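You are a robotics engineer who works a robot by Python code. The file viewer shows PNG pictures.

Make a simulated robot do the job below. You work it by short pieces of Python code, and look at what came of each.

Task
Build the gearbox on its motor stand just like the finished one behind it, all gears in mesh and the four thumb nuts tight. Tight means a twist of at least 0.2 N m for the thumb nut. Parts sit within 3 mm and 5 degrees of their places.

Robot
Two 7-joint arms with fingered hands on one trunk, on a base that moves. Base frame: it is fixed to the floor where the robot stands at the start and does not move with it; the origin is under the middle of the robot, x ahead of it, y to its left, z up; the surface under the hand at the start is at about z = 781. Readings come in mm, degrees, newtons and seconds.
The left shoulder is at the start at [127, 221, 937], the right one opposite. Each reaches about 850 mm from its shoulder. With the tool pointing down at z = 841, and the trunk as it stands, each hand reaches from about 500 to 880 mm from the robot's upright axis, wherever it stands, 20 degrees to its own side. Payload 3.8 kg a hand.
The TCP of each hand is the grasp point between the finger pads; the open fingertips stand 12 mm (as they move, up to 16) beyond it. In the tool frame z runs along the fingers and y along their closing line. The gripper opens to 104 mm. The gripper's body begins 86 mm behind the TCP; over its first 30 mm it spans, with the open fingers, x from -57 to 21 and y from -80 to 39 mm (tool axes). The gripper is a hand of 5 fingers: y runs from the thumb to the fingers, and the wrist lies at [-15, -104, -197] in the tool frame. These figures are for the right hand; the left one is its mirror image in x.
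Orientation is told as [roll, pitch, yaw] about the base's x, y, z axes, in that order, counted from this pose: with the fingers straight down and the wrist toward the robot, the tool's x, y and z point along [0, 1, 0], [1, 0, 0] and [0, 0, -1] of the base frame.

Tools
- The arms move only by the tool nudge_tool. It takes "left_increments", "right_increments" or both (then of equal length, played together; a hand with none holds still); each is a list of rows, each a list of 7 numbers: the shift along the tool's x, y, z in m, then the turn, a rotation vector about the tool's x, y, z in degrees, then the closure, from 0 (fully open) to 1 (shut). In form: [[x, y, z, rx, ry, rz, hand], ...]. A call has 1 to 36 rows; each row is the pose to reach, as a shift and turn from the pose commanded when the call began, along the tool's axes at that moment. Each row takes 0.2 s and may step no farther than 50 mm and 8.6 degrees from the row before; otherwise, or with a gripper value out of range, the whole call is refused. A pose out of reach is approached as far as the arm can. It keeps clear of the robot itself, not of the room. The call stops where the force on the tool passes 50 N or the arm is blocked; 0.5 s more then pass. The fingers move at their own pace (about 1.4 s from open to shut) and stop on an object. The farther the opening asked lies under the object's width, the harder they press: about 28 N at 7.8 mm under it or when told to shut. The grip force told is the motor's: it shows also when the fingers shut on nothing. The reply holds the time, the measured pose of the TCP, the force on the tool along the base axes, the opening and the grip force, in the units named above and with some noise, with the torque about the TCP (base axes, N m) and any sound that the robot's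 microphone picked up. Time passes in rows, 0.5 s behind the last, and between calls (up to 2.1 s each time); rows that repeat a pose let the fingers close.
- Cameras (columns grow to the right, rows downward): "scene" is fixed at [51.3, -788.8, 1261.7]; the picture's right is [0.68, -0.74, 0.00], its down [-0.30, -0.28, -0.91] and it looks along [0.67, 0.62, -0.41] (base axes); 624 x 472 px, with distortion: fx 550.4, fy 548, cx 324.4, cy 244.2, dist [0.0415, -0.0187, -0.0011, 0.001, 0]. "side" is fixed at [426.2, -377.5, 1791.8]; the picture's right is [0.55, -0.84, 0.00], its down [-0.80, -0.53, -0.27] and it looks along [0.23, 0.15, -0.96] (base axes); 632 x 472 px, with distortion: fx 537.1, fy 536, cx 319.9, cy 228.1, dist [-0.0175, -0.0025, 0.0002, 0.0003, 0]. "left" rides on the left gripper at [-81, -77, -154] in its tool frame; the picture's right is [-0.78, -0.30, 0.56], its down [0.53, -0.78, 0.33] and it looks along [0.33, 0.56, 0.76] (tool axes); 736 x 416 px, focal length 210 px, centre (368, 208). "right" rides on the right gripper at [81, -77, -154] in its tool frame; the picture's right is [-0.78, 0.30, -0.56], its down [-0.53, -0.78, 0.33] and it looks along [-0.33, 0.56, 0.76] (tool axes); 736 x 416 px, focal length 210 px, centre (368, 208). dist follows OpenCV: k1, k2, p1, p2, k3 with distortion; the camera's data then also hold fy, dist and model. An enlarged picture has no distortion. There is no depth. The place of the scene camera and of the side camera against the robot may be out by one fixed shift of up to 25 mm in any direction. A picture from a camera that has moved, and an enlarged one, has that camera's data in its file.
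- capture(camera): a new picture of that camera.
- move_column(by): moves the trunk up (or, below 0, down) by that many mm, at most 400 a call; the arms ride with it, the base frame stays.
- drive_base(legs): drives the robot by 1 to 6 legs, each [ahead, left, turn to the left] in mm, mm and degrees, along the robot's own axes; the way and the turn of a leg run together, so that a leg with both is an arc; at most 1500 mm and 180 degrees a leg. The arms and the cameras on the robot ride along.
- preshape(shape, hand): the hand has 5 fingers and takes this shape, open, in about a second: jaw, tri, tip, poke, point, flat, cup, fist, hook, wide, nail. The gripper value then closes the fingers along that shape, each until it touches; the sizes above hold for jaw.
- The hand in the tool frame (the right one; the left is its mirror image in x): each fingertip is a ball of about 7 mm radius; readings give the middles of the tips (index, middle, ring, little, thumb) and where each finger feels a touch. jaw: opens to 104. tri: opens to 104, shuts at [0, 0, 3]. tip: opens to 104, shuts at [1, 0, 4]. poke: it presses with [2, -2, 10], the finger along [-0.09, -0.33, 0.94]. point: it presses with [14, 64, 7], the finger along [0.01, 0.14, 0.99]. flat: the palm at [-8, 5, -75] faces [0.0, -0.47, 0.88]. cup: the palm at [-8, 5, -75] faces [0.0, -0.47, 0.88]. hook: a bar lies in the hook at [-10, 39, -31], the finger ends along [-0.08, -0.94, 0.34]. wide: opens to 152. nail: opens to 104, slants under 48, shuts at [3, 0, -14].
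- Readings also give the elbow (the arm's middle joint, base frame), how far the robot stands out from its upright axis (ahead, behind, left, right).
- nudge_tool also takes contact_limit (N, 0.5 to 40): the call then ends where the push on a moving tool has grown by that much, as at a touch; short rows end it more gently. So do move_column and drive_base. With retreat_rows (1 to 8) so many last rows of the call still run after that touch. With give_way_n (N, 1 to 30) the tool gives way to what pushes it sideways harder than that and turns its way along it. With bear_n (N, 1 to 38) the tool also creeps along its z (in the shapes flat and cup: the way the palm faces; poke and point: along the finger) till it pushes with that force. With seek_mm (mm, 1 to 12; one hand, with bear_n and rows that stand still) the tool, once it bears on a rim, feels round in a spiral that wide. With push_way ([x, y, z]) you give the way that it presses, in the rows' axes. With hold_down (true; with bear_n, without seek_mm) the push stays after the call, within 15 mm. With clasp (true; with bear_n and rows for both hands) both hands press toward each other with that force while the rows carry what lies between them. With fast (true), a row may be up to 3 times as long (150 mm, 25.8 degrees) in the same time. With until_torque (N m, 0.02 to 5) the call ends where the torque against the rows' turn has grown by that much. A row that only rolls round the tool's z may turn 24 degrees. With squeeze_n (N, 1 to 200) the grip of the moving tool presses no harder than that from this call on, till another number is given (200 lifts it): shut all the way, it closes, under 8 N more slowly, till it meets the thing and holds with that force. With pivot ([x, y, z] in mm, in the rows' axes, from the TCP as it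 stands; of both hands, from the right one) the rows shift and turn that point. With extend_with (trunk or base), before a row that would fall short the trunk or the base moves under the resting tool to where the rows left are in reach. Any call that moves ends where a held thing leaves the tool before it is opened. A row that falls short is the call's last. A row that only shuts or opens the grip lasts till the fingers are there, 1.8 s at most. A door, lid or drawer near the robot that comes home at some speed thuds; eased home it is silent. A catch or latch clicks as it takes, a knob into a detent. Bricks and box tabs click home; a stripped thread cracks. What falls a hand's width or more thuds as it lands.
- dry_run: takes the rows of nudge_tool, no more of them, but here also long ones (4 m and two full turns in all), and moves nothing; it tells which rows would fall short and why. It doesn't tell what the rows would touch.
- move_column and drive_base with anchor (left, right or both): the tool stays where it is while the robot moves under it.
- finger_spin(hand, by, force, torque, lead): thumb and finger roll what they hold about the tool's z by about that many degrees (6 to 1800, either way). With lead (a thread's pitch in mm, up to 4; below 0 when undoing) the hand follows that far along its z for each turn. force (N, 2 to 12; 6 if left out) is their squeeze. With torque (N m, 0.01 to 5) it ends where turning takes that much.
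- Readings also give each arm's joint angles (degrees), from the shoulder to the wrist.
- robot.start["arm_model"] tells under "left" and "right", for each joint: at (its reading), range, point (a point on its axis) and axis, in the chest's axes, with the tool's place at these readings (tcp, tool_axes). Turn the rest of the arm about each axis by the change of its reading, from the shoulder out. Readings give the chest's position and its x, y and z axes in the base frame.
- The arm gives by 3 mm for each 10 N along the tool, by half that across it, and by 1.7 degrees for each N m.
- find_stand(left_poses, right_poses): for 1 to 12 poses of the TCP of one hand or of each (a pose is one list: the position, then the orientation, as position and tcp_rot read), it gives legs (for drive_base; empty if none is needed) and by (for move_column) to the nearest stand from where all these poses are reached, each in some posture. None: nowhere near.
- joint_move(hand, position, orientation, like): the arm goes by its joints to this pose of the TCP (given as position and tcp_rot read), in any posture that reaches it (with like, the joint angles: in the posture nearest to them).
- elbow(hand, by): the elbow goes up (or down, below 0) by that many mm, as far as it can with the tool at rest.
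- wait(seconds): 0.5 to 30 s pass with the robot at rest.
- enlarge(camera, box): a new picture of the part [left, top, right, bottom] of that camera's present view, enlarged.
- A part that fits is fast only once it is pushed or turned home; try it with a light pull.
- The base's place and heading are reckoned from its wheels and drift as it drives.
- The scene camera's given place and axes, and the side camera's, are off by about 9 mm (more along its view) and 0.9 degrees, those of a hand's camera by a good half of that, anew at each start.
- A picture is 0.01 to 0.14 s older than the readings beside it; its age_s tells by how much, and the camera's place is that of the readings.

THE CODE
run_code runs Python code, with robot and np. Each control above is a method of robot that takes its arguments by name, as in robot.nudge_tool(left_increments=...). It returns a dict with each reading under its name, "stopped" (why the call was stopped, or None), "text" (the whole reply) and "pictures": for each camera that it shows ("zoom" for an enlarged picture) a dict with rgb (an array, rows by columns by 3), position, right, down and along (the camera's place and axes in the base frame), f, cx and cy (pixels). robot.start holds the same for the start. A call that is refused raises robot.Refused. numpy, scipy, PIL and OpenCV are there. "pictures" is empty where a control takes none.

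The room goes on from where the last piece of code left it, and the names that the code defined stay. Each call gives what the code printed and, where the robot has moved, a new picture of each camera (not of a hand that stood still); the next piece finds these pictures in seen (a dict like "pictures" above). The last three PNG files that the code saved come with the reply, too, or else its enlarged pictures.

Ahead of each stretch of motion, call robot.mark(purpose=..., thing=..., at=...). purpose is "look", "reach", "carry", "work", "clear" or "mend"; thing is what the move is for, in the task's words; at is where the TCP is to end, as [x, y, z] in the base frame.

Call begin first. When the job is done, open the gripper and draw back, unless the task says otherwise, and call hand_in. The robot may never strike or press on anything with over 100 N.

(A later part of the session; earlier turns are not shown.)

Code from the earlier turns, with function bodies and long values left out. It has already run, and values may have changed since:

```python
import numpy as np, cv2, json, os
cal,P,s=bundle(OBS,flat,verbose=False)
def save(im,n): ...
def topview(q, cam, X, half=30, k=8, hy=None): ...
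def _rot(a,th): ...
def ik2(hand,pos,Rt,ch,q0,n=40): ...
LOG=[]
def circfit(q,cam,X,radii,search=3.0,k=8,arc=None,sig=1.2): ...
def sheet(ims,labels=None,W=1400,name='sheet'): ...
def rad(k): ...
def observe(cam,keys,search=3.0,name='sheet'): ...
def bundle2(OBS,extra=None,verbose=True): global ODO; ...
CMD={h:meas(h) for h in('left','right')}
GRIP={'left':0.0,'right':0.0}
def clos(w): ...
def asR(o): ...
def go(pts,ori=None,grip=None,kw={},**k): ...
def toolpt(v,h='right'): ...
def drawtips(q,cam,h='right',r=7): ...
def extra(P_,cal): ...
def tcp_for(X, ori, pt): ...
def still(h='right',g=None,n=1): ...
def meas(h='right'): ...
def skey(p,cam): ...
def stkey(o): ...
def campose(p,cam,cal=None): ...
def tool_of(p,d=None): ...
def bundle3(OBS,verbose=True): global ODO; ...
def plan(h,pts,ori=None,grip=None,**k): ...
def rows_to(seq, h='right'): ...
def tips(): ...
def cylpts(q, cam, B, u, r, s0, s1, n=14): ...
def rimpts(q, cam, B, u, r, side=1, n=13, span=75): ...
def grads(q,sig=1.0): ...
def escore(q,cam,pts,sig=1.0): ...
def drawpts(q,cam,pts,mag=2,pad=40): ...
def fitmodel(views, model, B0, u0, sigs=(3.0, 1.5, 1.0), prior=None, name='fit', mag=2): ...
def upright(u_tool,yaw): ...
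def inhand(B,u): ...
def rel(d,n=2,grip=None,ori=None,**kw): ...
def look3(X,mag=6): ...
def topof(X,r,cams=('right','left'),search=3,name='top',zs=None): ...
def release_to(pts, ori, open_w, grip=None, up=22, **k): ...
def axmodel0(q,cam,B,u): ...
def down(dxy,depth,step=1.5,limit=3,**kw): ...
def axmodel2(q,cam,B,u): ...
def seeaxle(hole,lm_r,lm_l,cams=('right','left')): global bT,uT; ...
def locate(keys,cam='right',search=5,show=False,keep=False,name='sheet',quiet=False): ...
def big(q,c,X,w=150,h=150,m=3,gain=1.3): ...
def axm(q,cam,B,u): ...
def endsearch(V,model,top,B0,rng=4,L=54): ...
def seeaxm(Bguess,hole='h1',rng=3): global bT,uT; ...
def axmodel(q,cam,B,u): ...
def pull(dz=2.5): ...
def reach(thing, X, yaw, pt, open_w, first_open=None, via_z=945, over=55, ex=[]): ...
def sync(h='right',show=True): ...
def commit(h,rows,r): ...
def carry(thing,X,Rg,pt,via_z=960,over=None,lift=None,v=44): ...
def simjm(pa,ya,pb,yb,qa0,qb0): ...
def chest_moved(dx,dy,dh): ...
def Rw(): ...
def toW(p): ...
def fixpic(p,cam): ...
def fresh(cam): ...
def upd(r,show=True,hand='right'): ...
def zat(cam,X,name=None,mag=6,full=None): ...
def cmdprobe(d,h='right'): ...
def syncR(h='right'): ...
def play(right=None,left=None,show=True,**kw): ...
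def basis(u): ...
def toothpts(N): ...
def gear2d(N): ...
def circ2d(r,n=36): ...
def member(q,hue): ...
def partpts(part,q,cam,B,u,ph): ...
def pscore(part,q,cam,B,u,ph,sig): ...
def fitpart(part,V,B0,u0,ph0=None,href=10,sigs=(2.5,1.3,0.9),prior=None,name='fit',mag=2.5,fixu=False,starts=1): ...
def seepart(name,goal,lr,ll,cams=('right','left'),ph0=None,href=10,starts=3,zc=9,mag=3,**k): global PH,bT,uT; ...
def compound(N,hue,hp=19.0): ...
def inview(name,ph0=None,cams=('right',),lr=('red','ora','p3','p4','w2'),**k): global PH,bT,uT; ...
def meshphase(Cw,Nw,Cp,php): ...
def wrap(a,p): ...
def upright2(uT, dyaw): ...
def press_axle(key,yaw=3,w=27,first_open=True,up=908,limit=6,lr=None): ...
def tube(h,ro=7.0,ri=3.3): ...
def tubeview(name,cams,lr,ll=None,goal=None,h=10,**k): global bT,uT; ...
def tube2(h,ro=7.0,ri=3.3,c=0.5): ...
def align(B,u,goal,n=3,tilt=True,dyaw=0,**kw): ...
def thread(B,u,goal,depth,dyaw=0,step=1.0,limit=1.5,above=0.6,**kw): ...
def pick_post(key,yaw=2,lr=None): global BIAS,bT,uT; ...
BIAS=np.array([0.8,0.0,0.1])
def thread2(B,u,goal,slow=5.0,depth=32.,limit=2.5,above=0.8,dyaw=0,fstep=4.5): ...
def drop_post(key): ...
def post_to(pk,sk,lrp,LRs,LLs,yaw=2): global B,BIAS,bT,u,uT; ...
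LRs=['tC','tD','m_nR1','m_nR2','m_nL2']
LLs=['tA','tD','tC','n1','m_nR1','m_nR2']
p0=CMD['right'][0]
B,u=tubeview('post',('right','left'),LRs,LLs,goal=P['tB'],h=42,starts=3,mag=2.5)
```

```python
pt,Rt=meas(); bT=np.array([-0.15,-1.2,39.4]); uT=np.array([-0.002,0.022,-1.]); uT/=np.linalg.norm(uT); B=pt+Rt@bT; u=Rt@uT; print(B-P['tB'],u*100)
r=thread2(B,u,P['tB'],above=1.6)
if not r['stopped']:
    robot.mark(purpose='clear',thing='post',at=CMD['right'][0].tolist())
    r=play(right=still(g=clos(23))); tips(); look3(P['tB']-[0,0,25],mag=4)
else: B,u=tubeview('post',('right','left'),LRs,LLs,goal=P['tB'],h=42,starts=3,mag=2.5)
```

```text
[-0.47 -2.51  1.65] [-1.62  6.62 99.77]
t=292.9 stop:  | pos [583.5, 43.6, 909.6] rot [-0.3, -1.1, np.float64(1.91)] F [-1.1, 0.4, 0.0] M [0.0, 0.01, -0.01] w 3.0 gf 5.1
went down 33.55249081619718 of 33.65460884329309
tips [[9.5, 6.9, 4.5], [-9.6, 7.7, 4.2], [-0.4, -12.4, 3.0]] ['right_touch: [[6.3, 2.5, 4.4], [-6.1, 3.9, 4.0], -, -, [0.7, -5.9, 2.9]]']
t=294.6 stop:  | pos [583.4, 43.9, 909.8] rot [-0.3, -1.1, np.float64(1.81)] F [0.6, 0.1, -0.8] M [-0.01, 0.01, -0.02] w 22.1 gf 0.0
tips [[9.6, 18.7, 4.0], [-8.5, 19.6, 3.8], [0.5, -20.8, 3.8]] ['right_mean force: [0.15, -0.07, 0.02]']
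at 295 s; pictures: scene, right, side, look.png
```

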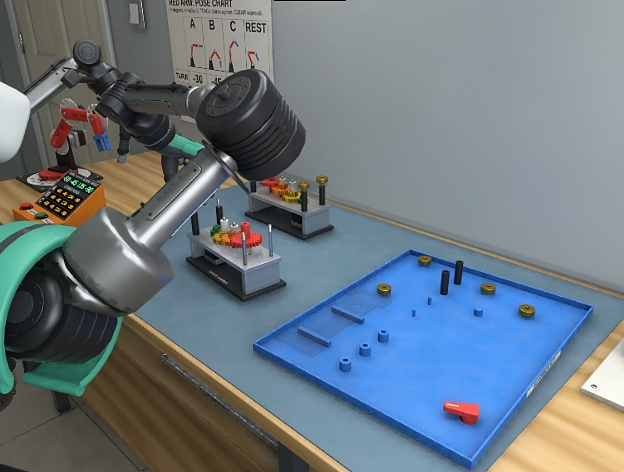

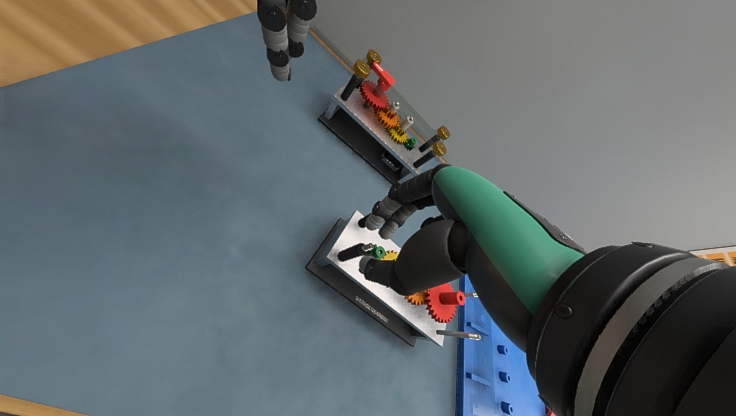

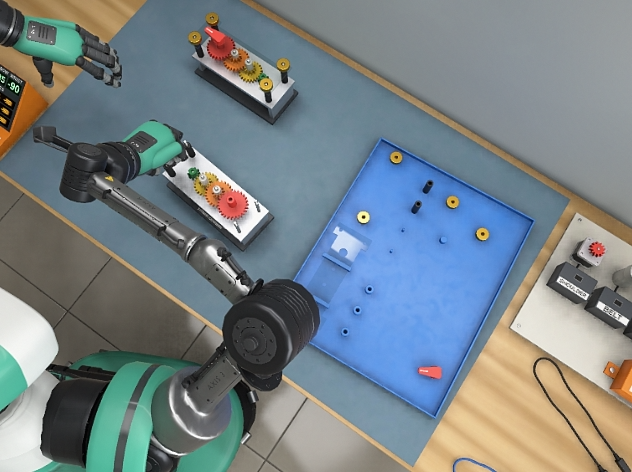

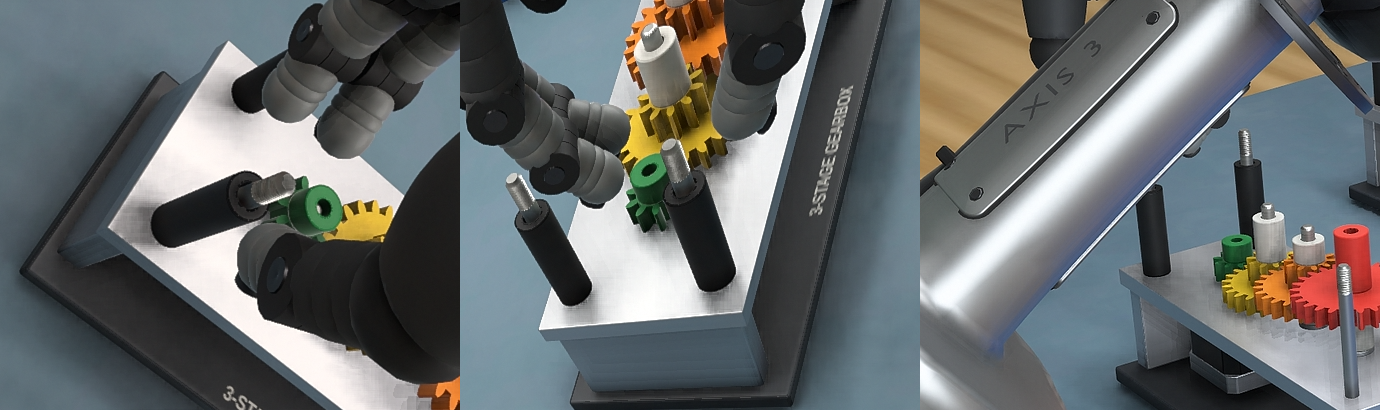

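```python
def pick_post(key,yaw=2,lr=None,z=821.5):
    global BIAS,bT,uT
    BIAS=np.array([0.7,-0.1,0.3])
    r=reach('post',[*P[key][:2],z],[0,0.5,yaw],np.array([-0.2,-0.3,0]),22,via_z=940,over=45)
    locate([key]+lr,show=True); pt,Rt=meas(); e=Rt.T@(P[key]-pt); print('in tool',e)
    d=Rt@np.array([e[0]+0.2,e[1]+0.3,0]); p0=CMD['right'][0]; g=GRIP['right']
    if np.linalg.norm(d)>2.5: return None
    r=play(right=rows_to([(p0+d,None,g),(p0+d,None,1.0)]) if np.linalg.norm(d)>0.7 else still(g=1.0),squeeze_n=5); tips()
    bT=np.array([-0.2,-1.2,pt[2]-785.8]); return r
def post_to(pk,sk,lrp,LRs,LLs,yaw=2,z=821.5):
    global BIAS,B,u,bT,uT
    r=pick_post(pk,yaw,lrp,z)
    if r is None or 'right_touch' not in LOG[-1]: return None
    BIAS=np.array([1.1,0.0,0.1]); uT=np.array([-0.025,0.025,-1.]); uT/=np.linalg.norm(uT); bT=np.array([0.2,-0.8,bT[2]-0.7])
    r=carry('post',P[sk]+[0,0,3.0],upright2(uT,0),bT,via_z=964,lift=925,v=42)
    if r is None: return None
    B,u=tubeview('post',('right','left'),LRs,LLs,goal=P[sk],h=42,starts=4,mag=2.5); return r
LRs=['tA','tB','tD','m_nR1','m_nR2','m_nL2']; LLs=['tA','tB','tD','n1','m_nR1','m_nR2']
r=post_to('p2','tC',['n1','n2','n3','n4'],LRs,LLs)
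```

```text
t=298.2 stop:  | pos [793.1, -367.9, 821.9] rot [0.1, 0.4, np.float64(1.81)] F [1.2, -0.5, 0.4] M [-0.01, 0.03, 0.01] w 20.5 gf 0.1
tips [[9.0, 17.7, 4.1], [-9.0, 18.3, 4.1], [0.5, -18.6, 2.5]] []
elbow [383.2, -473.0, 948.9]
right corr [-0.22  0.75 -0.3   0.07  0.04  0.02] n 4 dropped ['n3'] rms 0.23 | true [ 793.74 -368.32  821.76] [0.27 0.43 1.8 ] minus cmd [ 1.26 -0.08  0.56]
in tool [-0.18 -0.9  -6.3 ]
t=299.3 stop:  | pos [793.1, -367.7, 822.2] rot [0.1, 0.4, np.float64(1.81)] F [0.7, -0.5, 0.5] M [-0.01, -0.05, 0.03] w 3.5 gf 3.3
tips [[9.1, 7.6, 3.9], [-7.4, 8.9, 4.4], [0.8, -10.9, 2.9]] ['right_mean force: [-0.17, 0.16, 0.2]', 'right_touch: [[4.0, 5.9, 3.4], [-4.4, 5.2, 3.7], -, -, [1.1, -6.0, 2.8]]']
t=302.9 stop:  | pos [613.9, -131.5, 940.8] rot [-1.5, -1.3, np.float64(2.31)] F [-0.4, 0.1, 0.5] M [0.02, 0.0, 0.02] w 2.5 gf 4.9
tips [[7.8, 7.2, 3.9], [-8.9, 8.4, 4.9], [0.5, -10.7, 3.2]] ['right_touch: [[4.2, 5.3, 4.0], [-6.1, 4.0, 3.1], -, -, [0.6, -5.2, 3.0]]']
right corr [-0.35  0.46 -0.06  0.04  0.03 -0.14] n 5 dropped [] rms 0.41 | true [ 614.77 -130.87  940.31] [-1.44 -1.3   2.11] minus cmd [1.51 0.25 0.19]
scores [np.float64(675.8), np.float64(673.7), np.float64(664.9), np.float64(628.5)]
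B [-1.57  1.9   4.86] u [ 2.37 -0.16 99.97] tool [ 1.88 -2.6  33.4 ] [ -2.76   4.63 -99.85]
at 303 s; pictures: scene, right, side, sheet.png, fit.png
```

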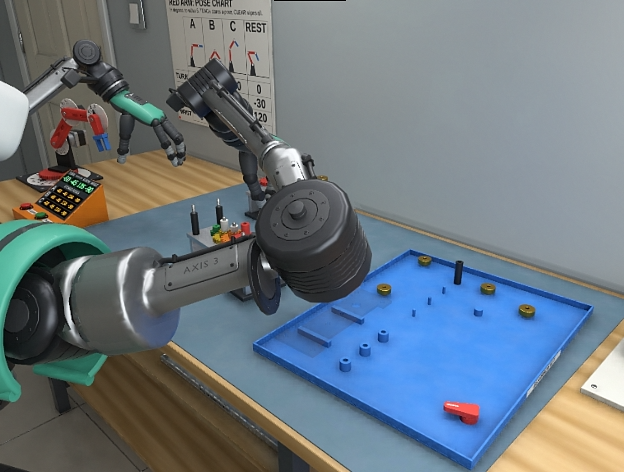

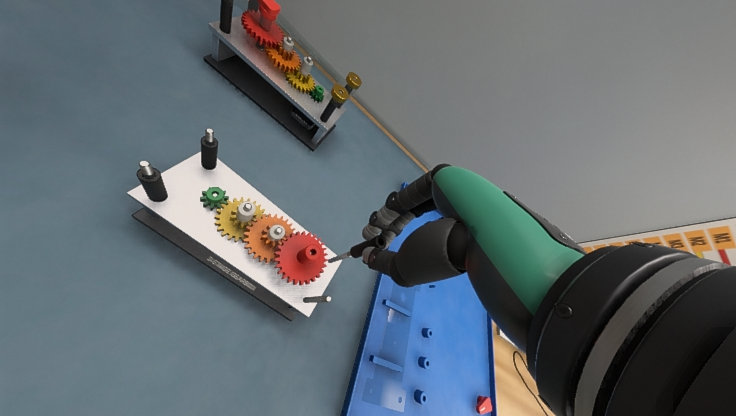

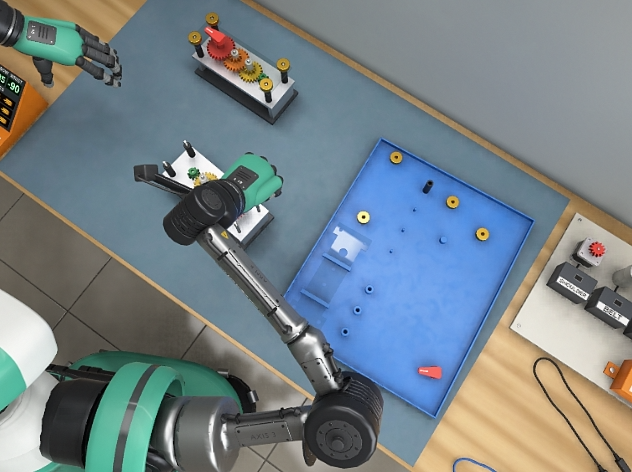

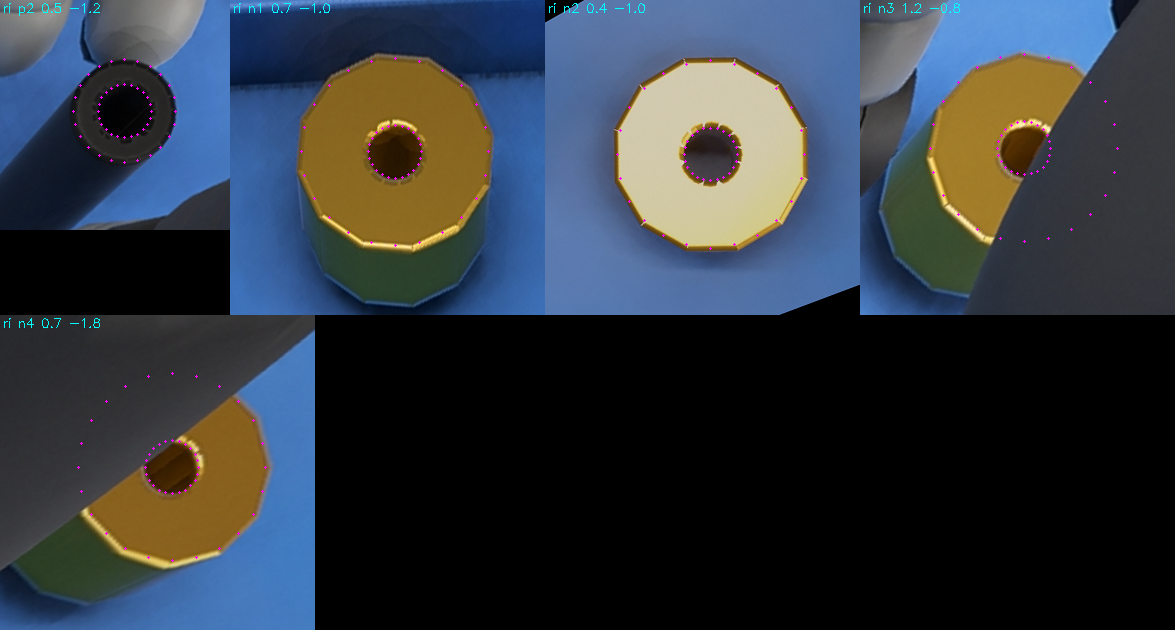

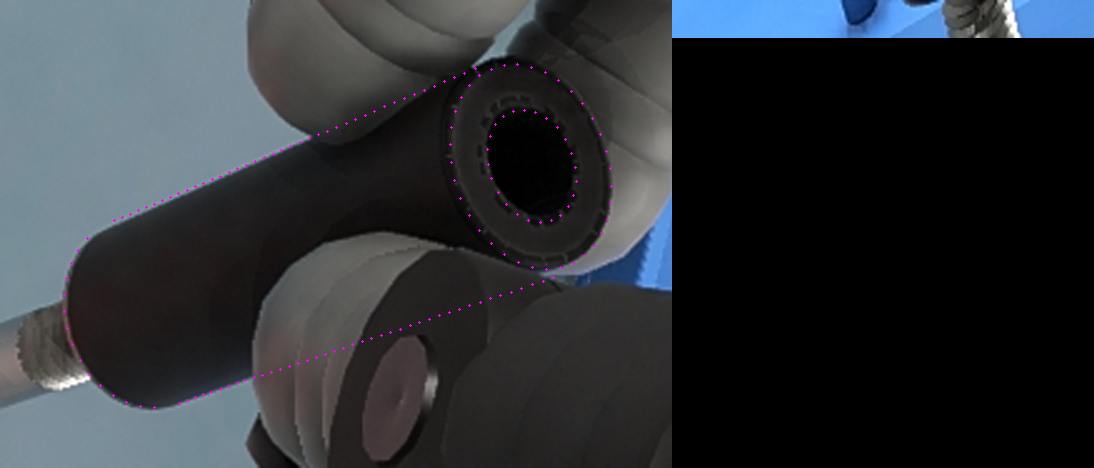

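```python
pt,Rt=meas(); bT=np.array([0.95,-1.73,35.5])
fresh('scene'); q=zat('scene',P['tC']+[0,0,20]); save(big(q,'scene',P['tC']+[0,0,20],150,200,2,1.3),'t1')
B,u=tubeview('post',('right',),LRs,LLs,goal=P['tC'],h=42,starts=3,mag=2.5,prior=lambda B,u:20*((Rt.T@(B-pt))[2]-35.5)**2)
```

```text
scene origin 161 34 mag 2
right corr [-0.35  0.46 -0.05  0.04  0.03 -0.14] n 5 dropped [] rms 0.41 | true [ 614.78 -130.86  940.31] [-1.44 -1.3   2.11] minus cmd [1.51 0.25 0.19]
scores [np.float64(410.2), np.float64(409.8), np.float64(408.3)]
B [-0.84  0.91  2.87] u [ 3.79 -0.63 99.93] tool [ 0.92 -1.94 35.44] [ -3.27   6.02 -99.76]
at 303 s; pictures: t1.png, fit.png
```

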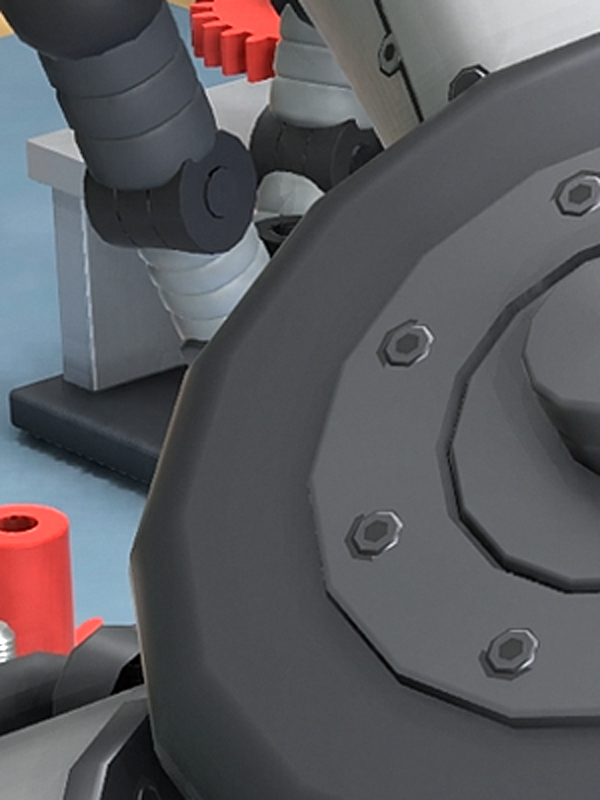

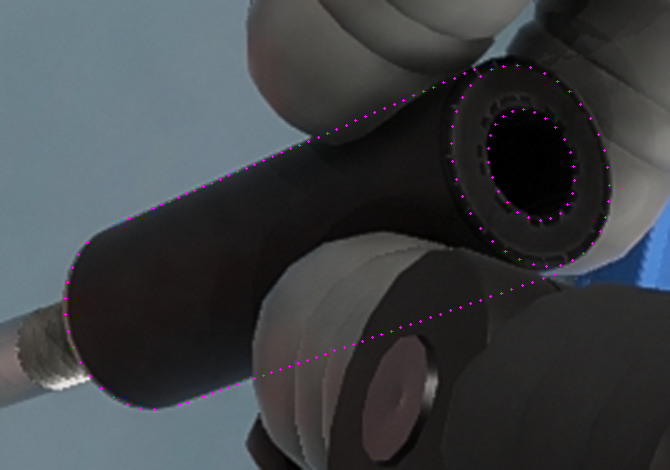

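```python
def drop_post(key,depth=28.):
    global B,u
    r=thread2(B,u,P[key],depth=depth,above=1.4)
    if not r['stopped']:
        robot.mark(purpose='clear',thing='post',at=CMD['right'][0].tolist())
        r=play(right=still(g=clos(22))); tips()
    look3(P[key]-[0,0,20],mag=4); return r
r=drop_post('tC')
```

```text
t=306.0 stop:  | pos [612.3, -132.9, 908.8] rot [-1.7, -3.5, np.float64(2.21)] F [-0.2, 0.6, -0.5] M [0.0, 0.01, -0.01] w 1.5 gf 5.0
went down 30.849129669969784 of 30.866108577987575
tips [[7.8, 7.2, 3.9], [-8.9, 8.4, 4.9], [0.5, -10.7, 3.2]] ['right_touch: [[3.9, 4.8, 4.2], [-4.8, 4.3, 3.4], -, -, [1.5, -4.7, 4.7]]']
t=307.8 stop:  | pos [612.4, -132.9, 909.0] rot [-1.7, -3.5, np.float64(2.21)] F [0.5, -0.2, -0.8] M [-0.02, -0.02, 0.02] w 22.1 gf 0.1
tips [[8.7, 17.9, 2.9], [-9.2, 16.8, 3.9], [0.0, -18.8, 3.7]] ['right_mean force: [0.13, 0.1, -0.3]']
at 308 s; pictures: scene, right, side, look.png
```

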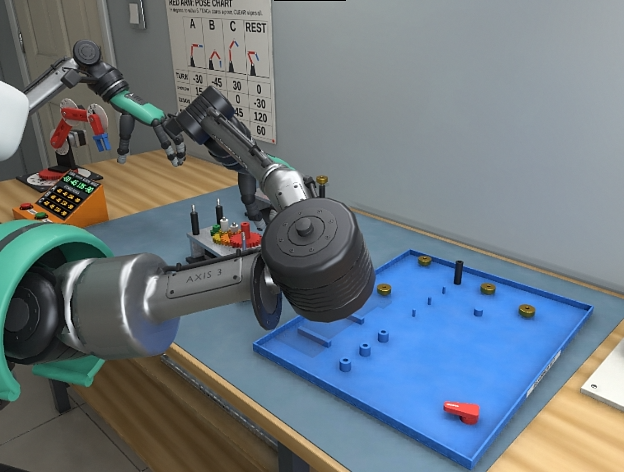

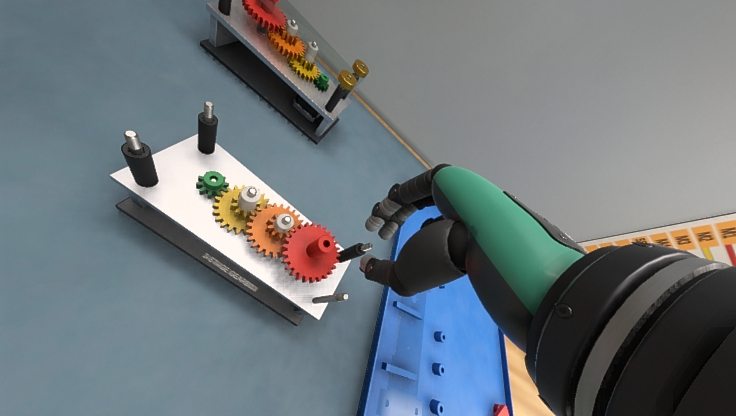

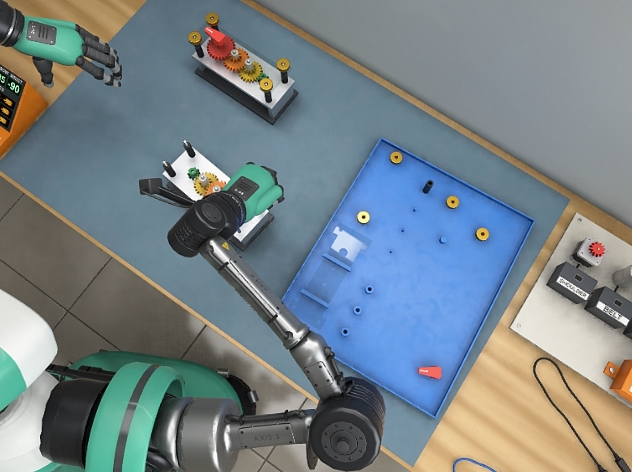

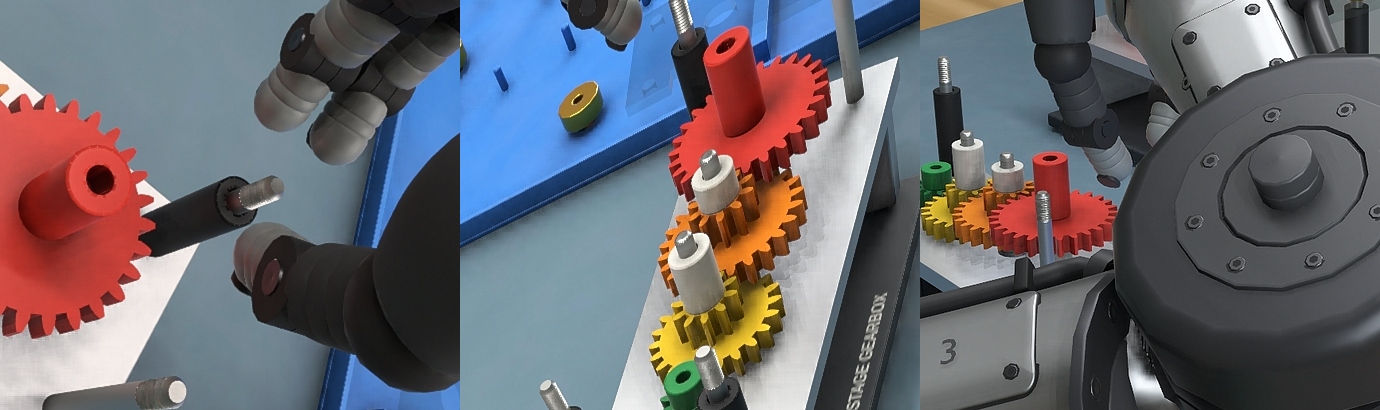

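```python
r=pick_post('p1',2,['n1','n2','n3','n4'],821.5)
if r is not None and 'right_touch' in LOG[-1]:
    zb=bT[2]-0.6
    BIAS=np.array([1.3,0.1,0.1]); uT=np.array([-0.027,0.04,-1.]); uT/=np.linalg.norm(uT); bT=np.array([0.5,-1.3,zb])
    r=carry('post',P['tD']+[0,0,3.0],upright2(uT,0),bT,via_z=964,lift=925,v=42)
    LRs=['tA','tB','tC','m_nR1','m_nR2','m_nL2']
    locate(LRs,quiet=True); pt,Rt=meas()
    fresh('scene'); q=zat('scene',P['tD']+[0,0,20]); save(big(q,'scene',P['tD']+[0,0,20],150,200,2,1.3),'t1')
    B,u=tubeview('post',('right',),LRs,None,goal=P['tD'],h=42,starts=4,mag=2.5,prior=lambda B,u:20*((Rt.T@(B-pt))[2]-zb)**2)
```

```text
t=310.8 stop:  | pos [842.6, -364.7, 820.0] rot [-0.3, 0.5, np.float64(2.21)] F [0.2, -0.2, 0.3] M [0.03, -0.02, 0.01] w 22.1 gf 0.0
tips [[8.7, 17.9, 2.9], [-9.2, 16.8, 3.9], [0.0, -18.8, 3.7]] []
elbow [419.5, -444.5, 986.5]
right corr [0.12 0.43 0.44 0.04 0.02 0.02] n 4 dropped ['n3'] rms 0.36 | true [ 842.07 -365.9   821.19] [-0.03  0.44  2.15] minus cmd [ 1.59  0.11 -0.01]
in tool [-0.37 -1.25 -6.87]
t=312.2 stop:  | pos [839.9, -366.9, 821.2] rot [-0.3, 0.5, np.float64(2.21)] F [-0.6, 0.2, 0.0] M [-0.01, -0.03, -0.01] w 3.4 gf 3.3
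tips [[9.4, 6.7, 4.6], [-8.8, 10.0, 4.3], [0.1, -11.2, 2.5]] ['right_touch: [[4.2, 5.6, 4.7], [-5.5, 5.7, 3.5], -, -, [-1.1, -4.2, 2.6]]']
t=315.8 stop:  | pos [562.9, -124.9, 939.9] rot [-1.4, -2.2, np.float64(2.31)] F [0.0, -0.4, 0.0] M [-0.04, 0.0, 0.0] w 2.9 gf 4.8
tips [[8.6, 5.4, 4.4], [-8.8, 10.0, 4.3], [0.1, -11.2, 2.5]] ['right_touch: [[4.7, 3.9, 4.3], [-5.5, 6.2, 3.8], -, -, [-1.5, -5.6, 3.0]]']
scene origin 163 35 mag 2
right corr [ 0.17  0.77 -0.92 -0.06  0.01  0.11] n 5 dropped [] rms 0.57 | true [ 562.7  -124.92  940.36] [-1.41 -2.18  2.17] minus cmd [1.08 0.07 0.78]
scores [np.float64(399.2), np.float64(399.2), np.float64(398.9), np.float64(308.0)]
B [ 1.09 -0.34  3.68] u [-1.46 -1.34 99.98] tool [ 0.06  0.06 34.85] [ -3.74   2.3  -99.9 ]
at 316 s; pictures: scene, right, side, sheet.png, t1.png, fit.png
```

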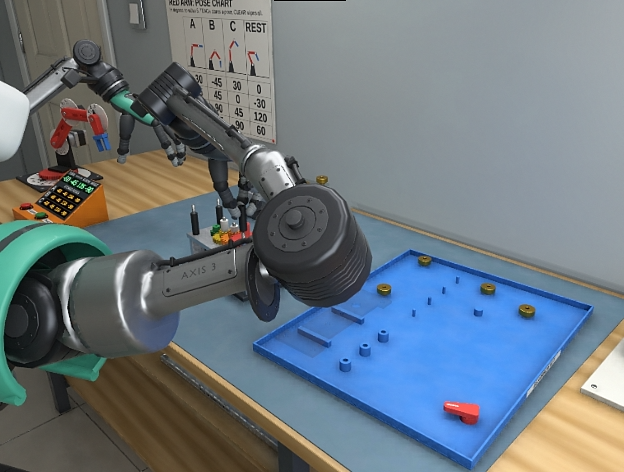

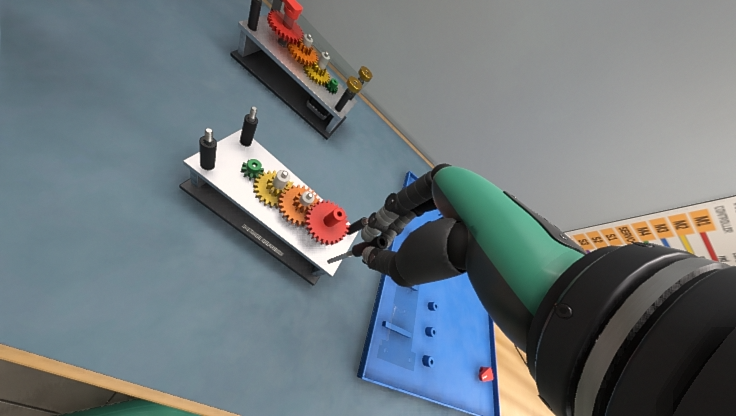

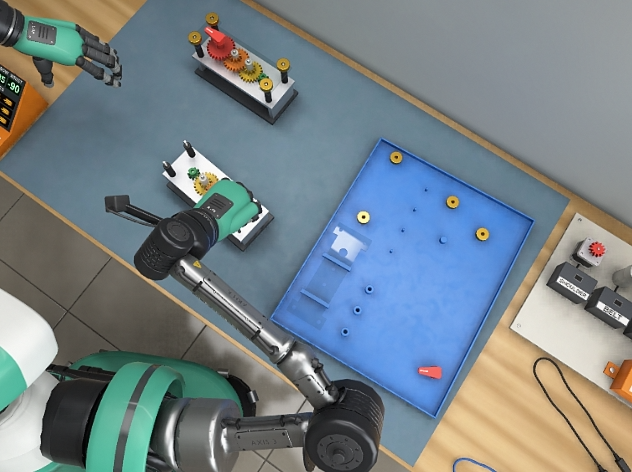

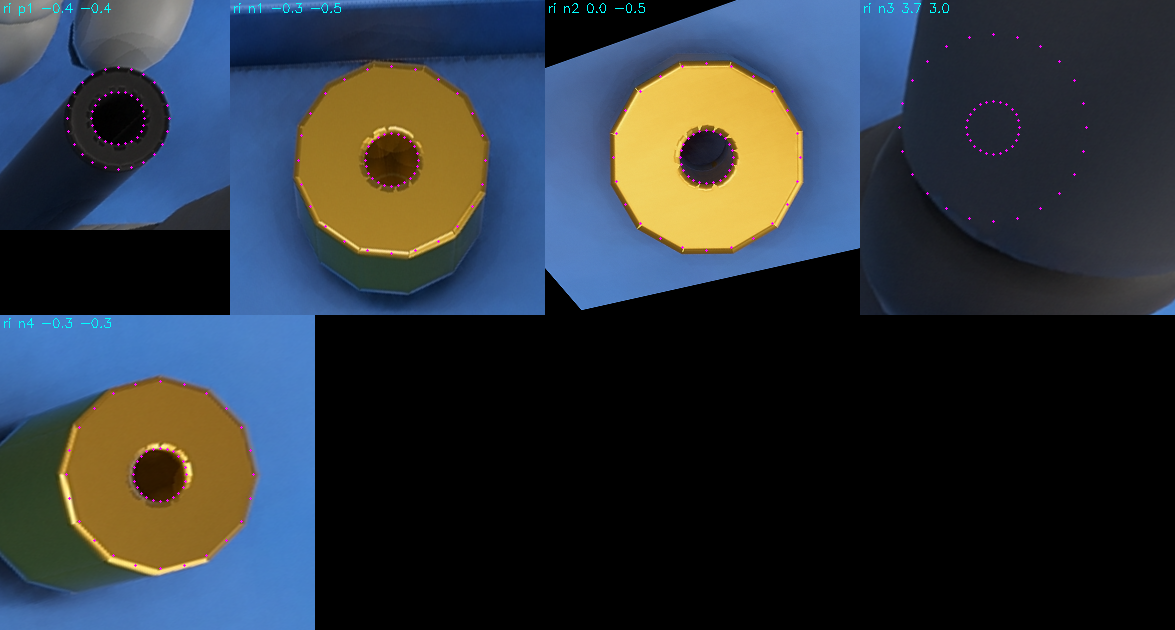

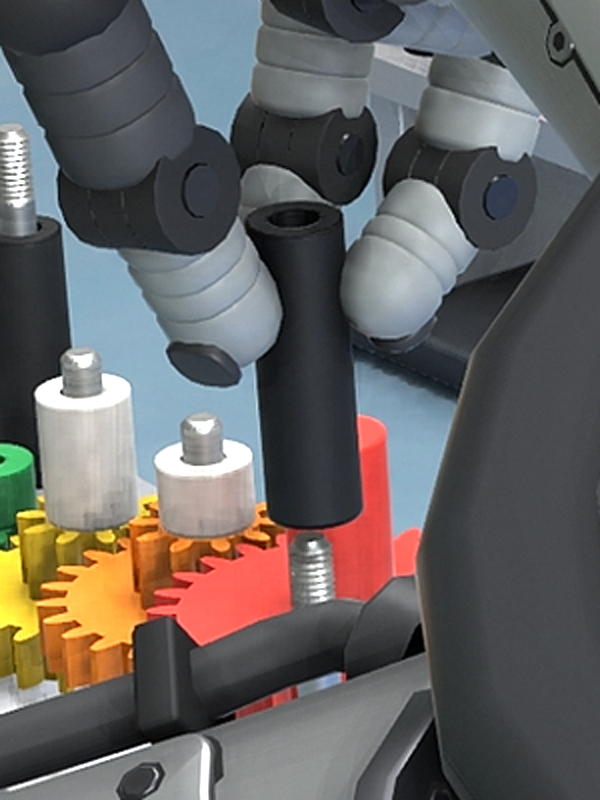

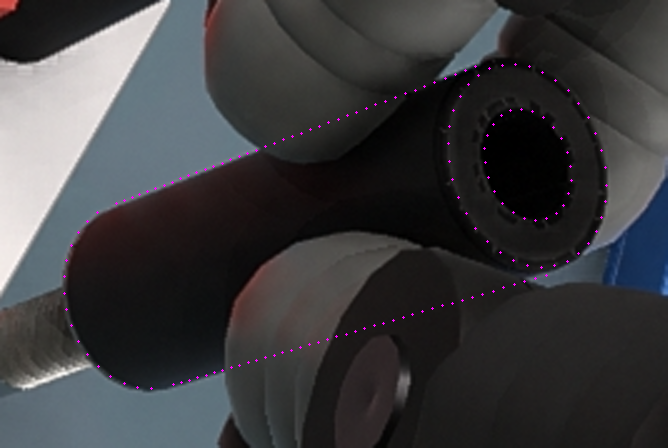

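```python
B1,u1=B.copy(),u.copy()
B,u=tubeview('post',('right','scene'),LRs,None,goal=P['tD'],h=42,starts=3,mag=2.5)
o,ims,lab=observe('scene',['tD','tA'],2); print(lab)
if np.linalg.norm((B-B1)[:2])<1.2:
    B=(B+B1)/2; u=(u+u1)/2; r=drop_post('tD',27)
```

```text
right corr [ 0.15  0.74 -0.89 -0.05  0.01  0.11] n 5 dropped [] rms 0.54 | true [ 562.68 -124.93  940.38] [-1.4  -2.18  2.17] minus cmd [1.06 0.05 0.8 ]
scores [np.float64(832.6), np.float64(830.9), np.float64(830.9)]
B [ 0.91 -0.29  3.99] u [-2.03 -0.73 99.98] tool [ 0.12 -0.08 34.56] [ -3.1    1.75 -99.94]
['sc tD -1.9 -0.1', 'sc tA -2.2 -1.3']
t=318.6 stop:  | pos [561.2, -124.5, 908.8] rot [-2.1, -1.3, np.float64(2.21)] F [0.4, -0.1, -0.5] M [-0.02, -0.03, 0.03] w 2.9 gf 5.3
went down 30.82687048773937 of 30.83598911568822
tips [[8.6, 5.4, 4.4], [-8.8, 10.0, 4.3], [0.1, -11.2, 2.5]] ['right_touch: [[3.9, 4.0, 4.3], [-6.1, 5.7, 4.9], -, -, [-0.2, -5.0, 3.0]]']
t=320.1 stop:  | pos [561.0, -124.5, 908.7] rot [-2.0, -1.2, np.float64(2.21)] F [-0.4, 0.1, 0.2] M [0.0, 0.0, 0.0] w 21.4 gf 0.1
tips [[8.8, 17.4, 3.8], [-7.3, 18.2, 3.9], [-0.4, -18.3, 2.7]] ['right_mean force: [0.23, 0.16, 0.15]']
at 320 s; pictures: scene, right, side, fit.png, look.png
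```

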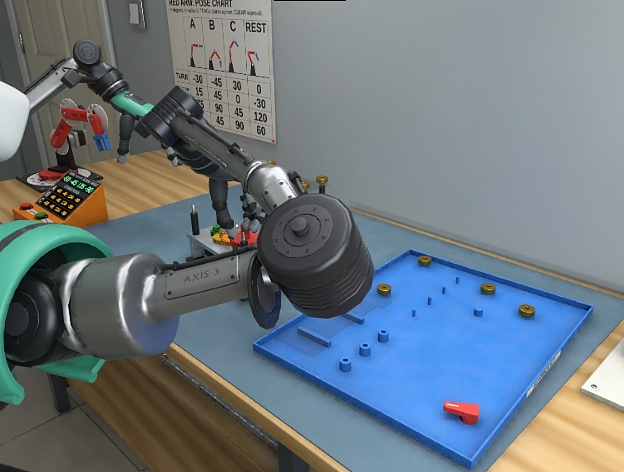

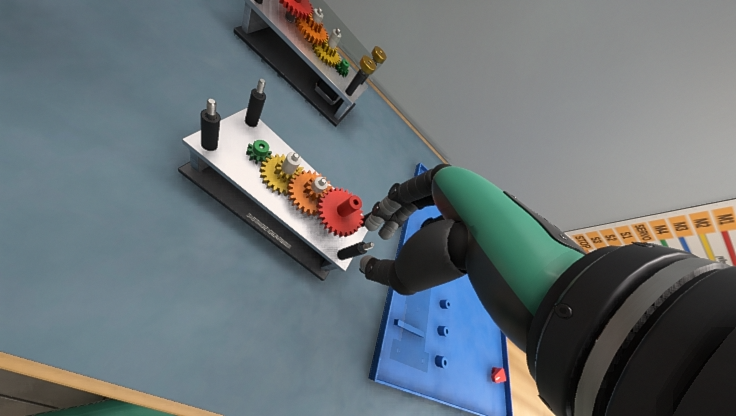

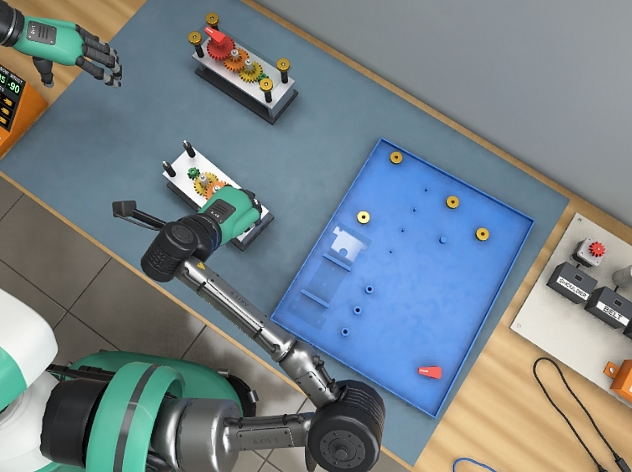

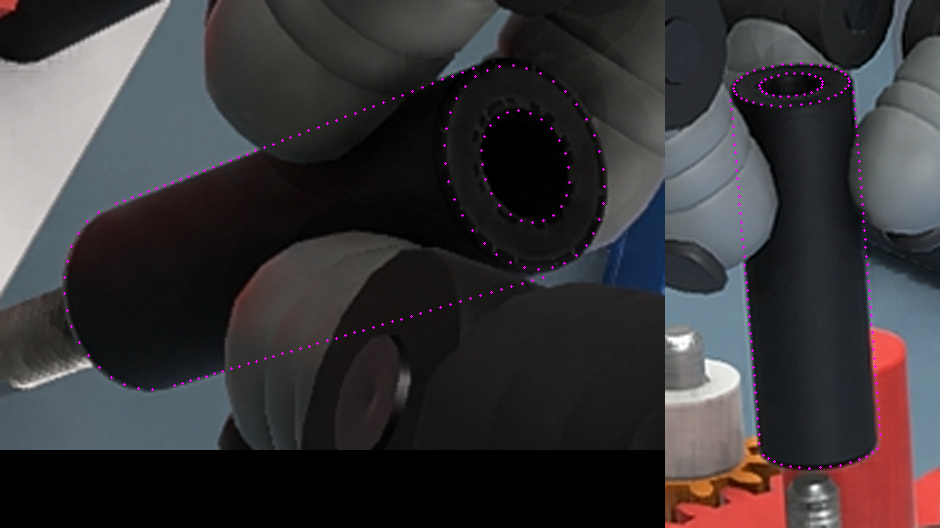

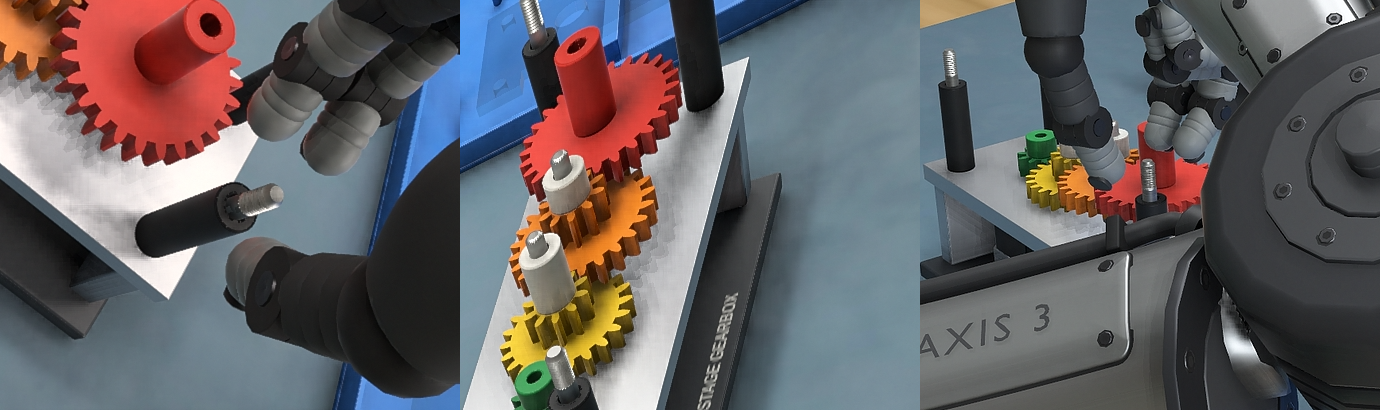

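```python
fresh('side'); locate(['tA','tB','tD','rt','m_nR1','m_nR2','x1','x2'] if 0 else ['tA','tB','tD','m_nR1','m_nR2','x1','x2'])
C0=np.array([593,-302,800.])
def enh(im,a=2.2): 
    m=im.reshape(-1,3).mean(0); return np.clip((im-m)*a+m,0,255).astype(np.uint8)
def grid(im,X,half,hy,k,step=10):
    im=np.ascontiguousarray(im)
    for x in np.arange(np.ceil((X[0]-half)/step)*step,X[0]+half,step):
        r_=int((X[0]+half-x)*k); cv2.line(im,(0,r_),(6,r_),(255,255,0),1); cv2.putText(im,'%d'%x,(8,r_+4),0,.35,(255,255,0),1)
    for y in np.arange(np.ceil((X[1]-hy)/step)*step,X[1]+hy,step):
        c_=int((X[1]+hy-y)*k); cv2.line(im,(c_,0),(c_,6),(255,255,0),1); cv2.putText(im,'%d'%y,(c_-14,18),0,.33,(255,255,0),1)
    return im
qs=zat('side',C0,mag=3.6); qr=zat('right',C0,mag=2.2)
a=grid(enh(topview(qs,'side',C0,115,5,65)),C0,115,65,5); b=grid(enh(topview(qr,'right',C0,115,5,65)),C0,115,65,5)
save(np.hstack([a,b]),'t1')
```

```text
right corr [ 0.64  0.51  1.    0.03 -0.06  0.04] n 7 dropped [] rms 0.79 | true [ 561.6  -124.75  909.11] [-2.13 -1.24  2.19] minus cmd [ 0.37 -0.44  0.36]
at 320 s; pictures: t1.png
```

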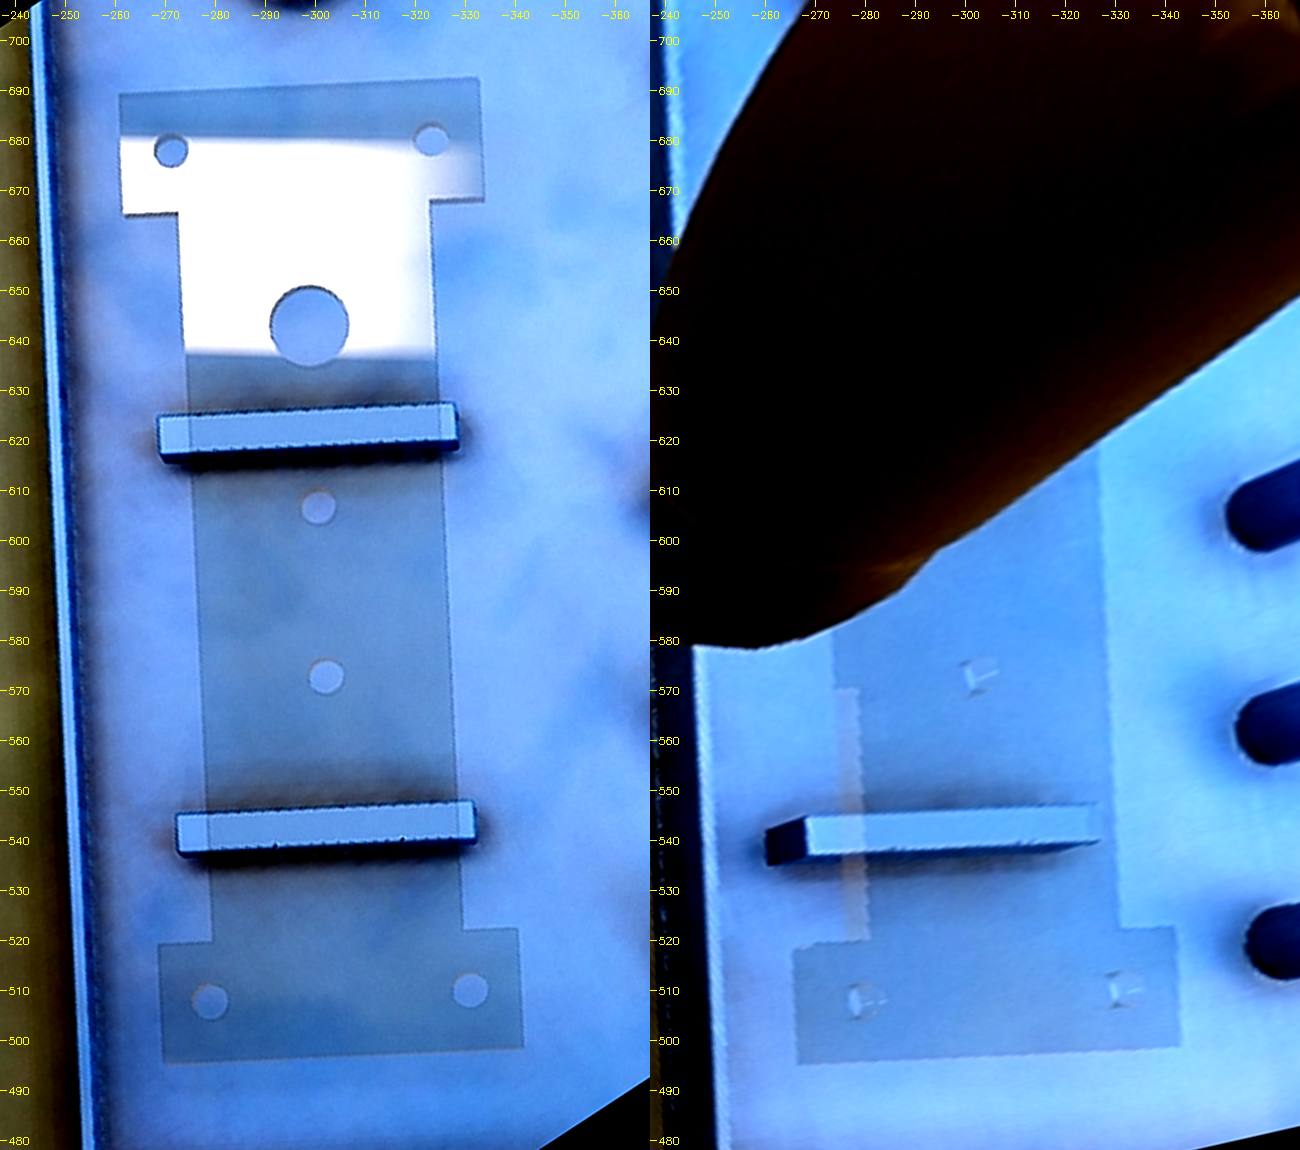

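```python
HC={}
for k,xy,r_ in (('C',(680.3,-323.2),3.4),('D',(678.2,-271.2),3.4),('big',(643,-298.8),8.0),('s2',(606.7,-300.6),3.4),('s1',(572.8,-302.2),3.4),('A',(510.1,-331.0),3.4),('B',(507.8,-278.9),3.4)):
    X=np.array([*xy,799.5]); Y,s,vis=circfit(zat('side',X),'side',X,[r_],1.5); HC[k]=Y
ST={'A':P['tA'],'B':P['tB'],'C':P['tC'],'D':P['tD'],'big':P['x3'],'s2':P['x2'],'s1':P['x1']}
def rig2(a,b):
    a=np.array(a)[:,:2];b=np.array(b)[:,:2]; ca,cb=a.mean(0),b.mean(0); H=(a-ca).T@(b-cb); th=np.arctan2(H[0,1]-H[1,0],H[0,0]+H[1,1]); R=np.array([[np.cos(th),-np.sin(th)],[np.sin(th),np.cos(th)]]); return np.degrees(th),R,ca,cb,(a-ca)@R.T+cb-b
for lab_,ks in (('as labelled',dict(A='A',B='B',C='C',D='D')),('swapped',dict(A='B',B='A',C='D',D='C'))):
    ks.update(big='big',s1='s1',s2='s2'); th,R2,ca,cb,res=rig2([HC[k] for k in ks],[ST[v] for v in ks.values()]); print(lab_,th,np.round(res,2).tolist())
cc=np.mean([HC[k] for k in 'ABCD'],0); ax=(HC['C']+HC['D']-HC['A']-HC['B']); az=np.degrees(np.arctan2(ax[1],ax[0])); print(cc,az,np.linalg.norm(ax)/2,np.linalg.norm(HC['C']-HC['D']))
e=ax/np.linalg.norm(ax); print({k:np.round([(v-cc)@e,np.cross(e,v-cc)[2]],2).tolist() for k,v in HC.items()})
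SC=np.mean([P['t'+k] for k in 'ABCD'],0); sx=P['tC']+P['tD']-P['tA']-P['tB']; SAZ=np.degrees(np.arctan2(sx[1],sx[0])); print(SC,SAZ)
tgt=tcp_for([*cc[:2],802.0],az+90,[0,0,0]); p0=CMD['right'][0]
rows=plan('right',[[p0[0],p0[1],942],[tgt[0],tgt[1],900],tgt],az+90,clos(58),blend=30,v=40,acc=10,ospan=(0.1,0.8)); print(len(rows),robot.dry_run(right_increments=rows)['text'])
```

```text
as labelled -100.04355254302556 [[-51.35, 6.69], [51.62, -6.71], [-51.66, 6.95], [51.57, -7.1], [-0.09, -0.2], [-0.07, 0.18], [-0.02, 0.19]]
swapped -99.93585636564639 [[-0.09, 0.07], [0.03, -0.05], [-0.08, 0.41], [0.28, -0.6], [-0.01, -0.21], [-0.12, 0.18], [-0.01, 0.19]]
[ 593.65 -301.38  799.5 ] 2.668127229060953 170.18092800412143 52.33987960651043
{'C': [84.66, -26.17], 'D': [85.52, 26.17], 'big': [49.6, 0.1], 's2': [12.98, -0.03], 's1': [-21.14, -0.05], 'A': [-85.16, -25.99], 'B': [-85.02, 25.99]}
[599.58 -44.2  901.91] -97.3153039685697
22 every row is in reach
right fingertips at the last pose, as now bent (base frame): [[585.0, -282.0, 798.0], [602.0, -281.0, 798.0], [620.0, -304.0, 859.0], [631.0, -307.0, 865.0], [596.0, -318.0, 799.0]]
at 320 s; pictures: scene, side, 2472_zoom.png, 2473_zoom.png, 2474_zoom.png
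```

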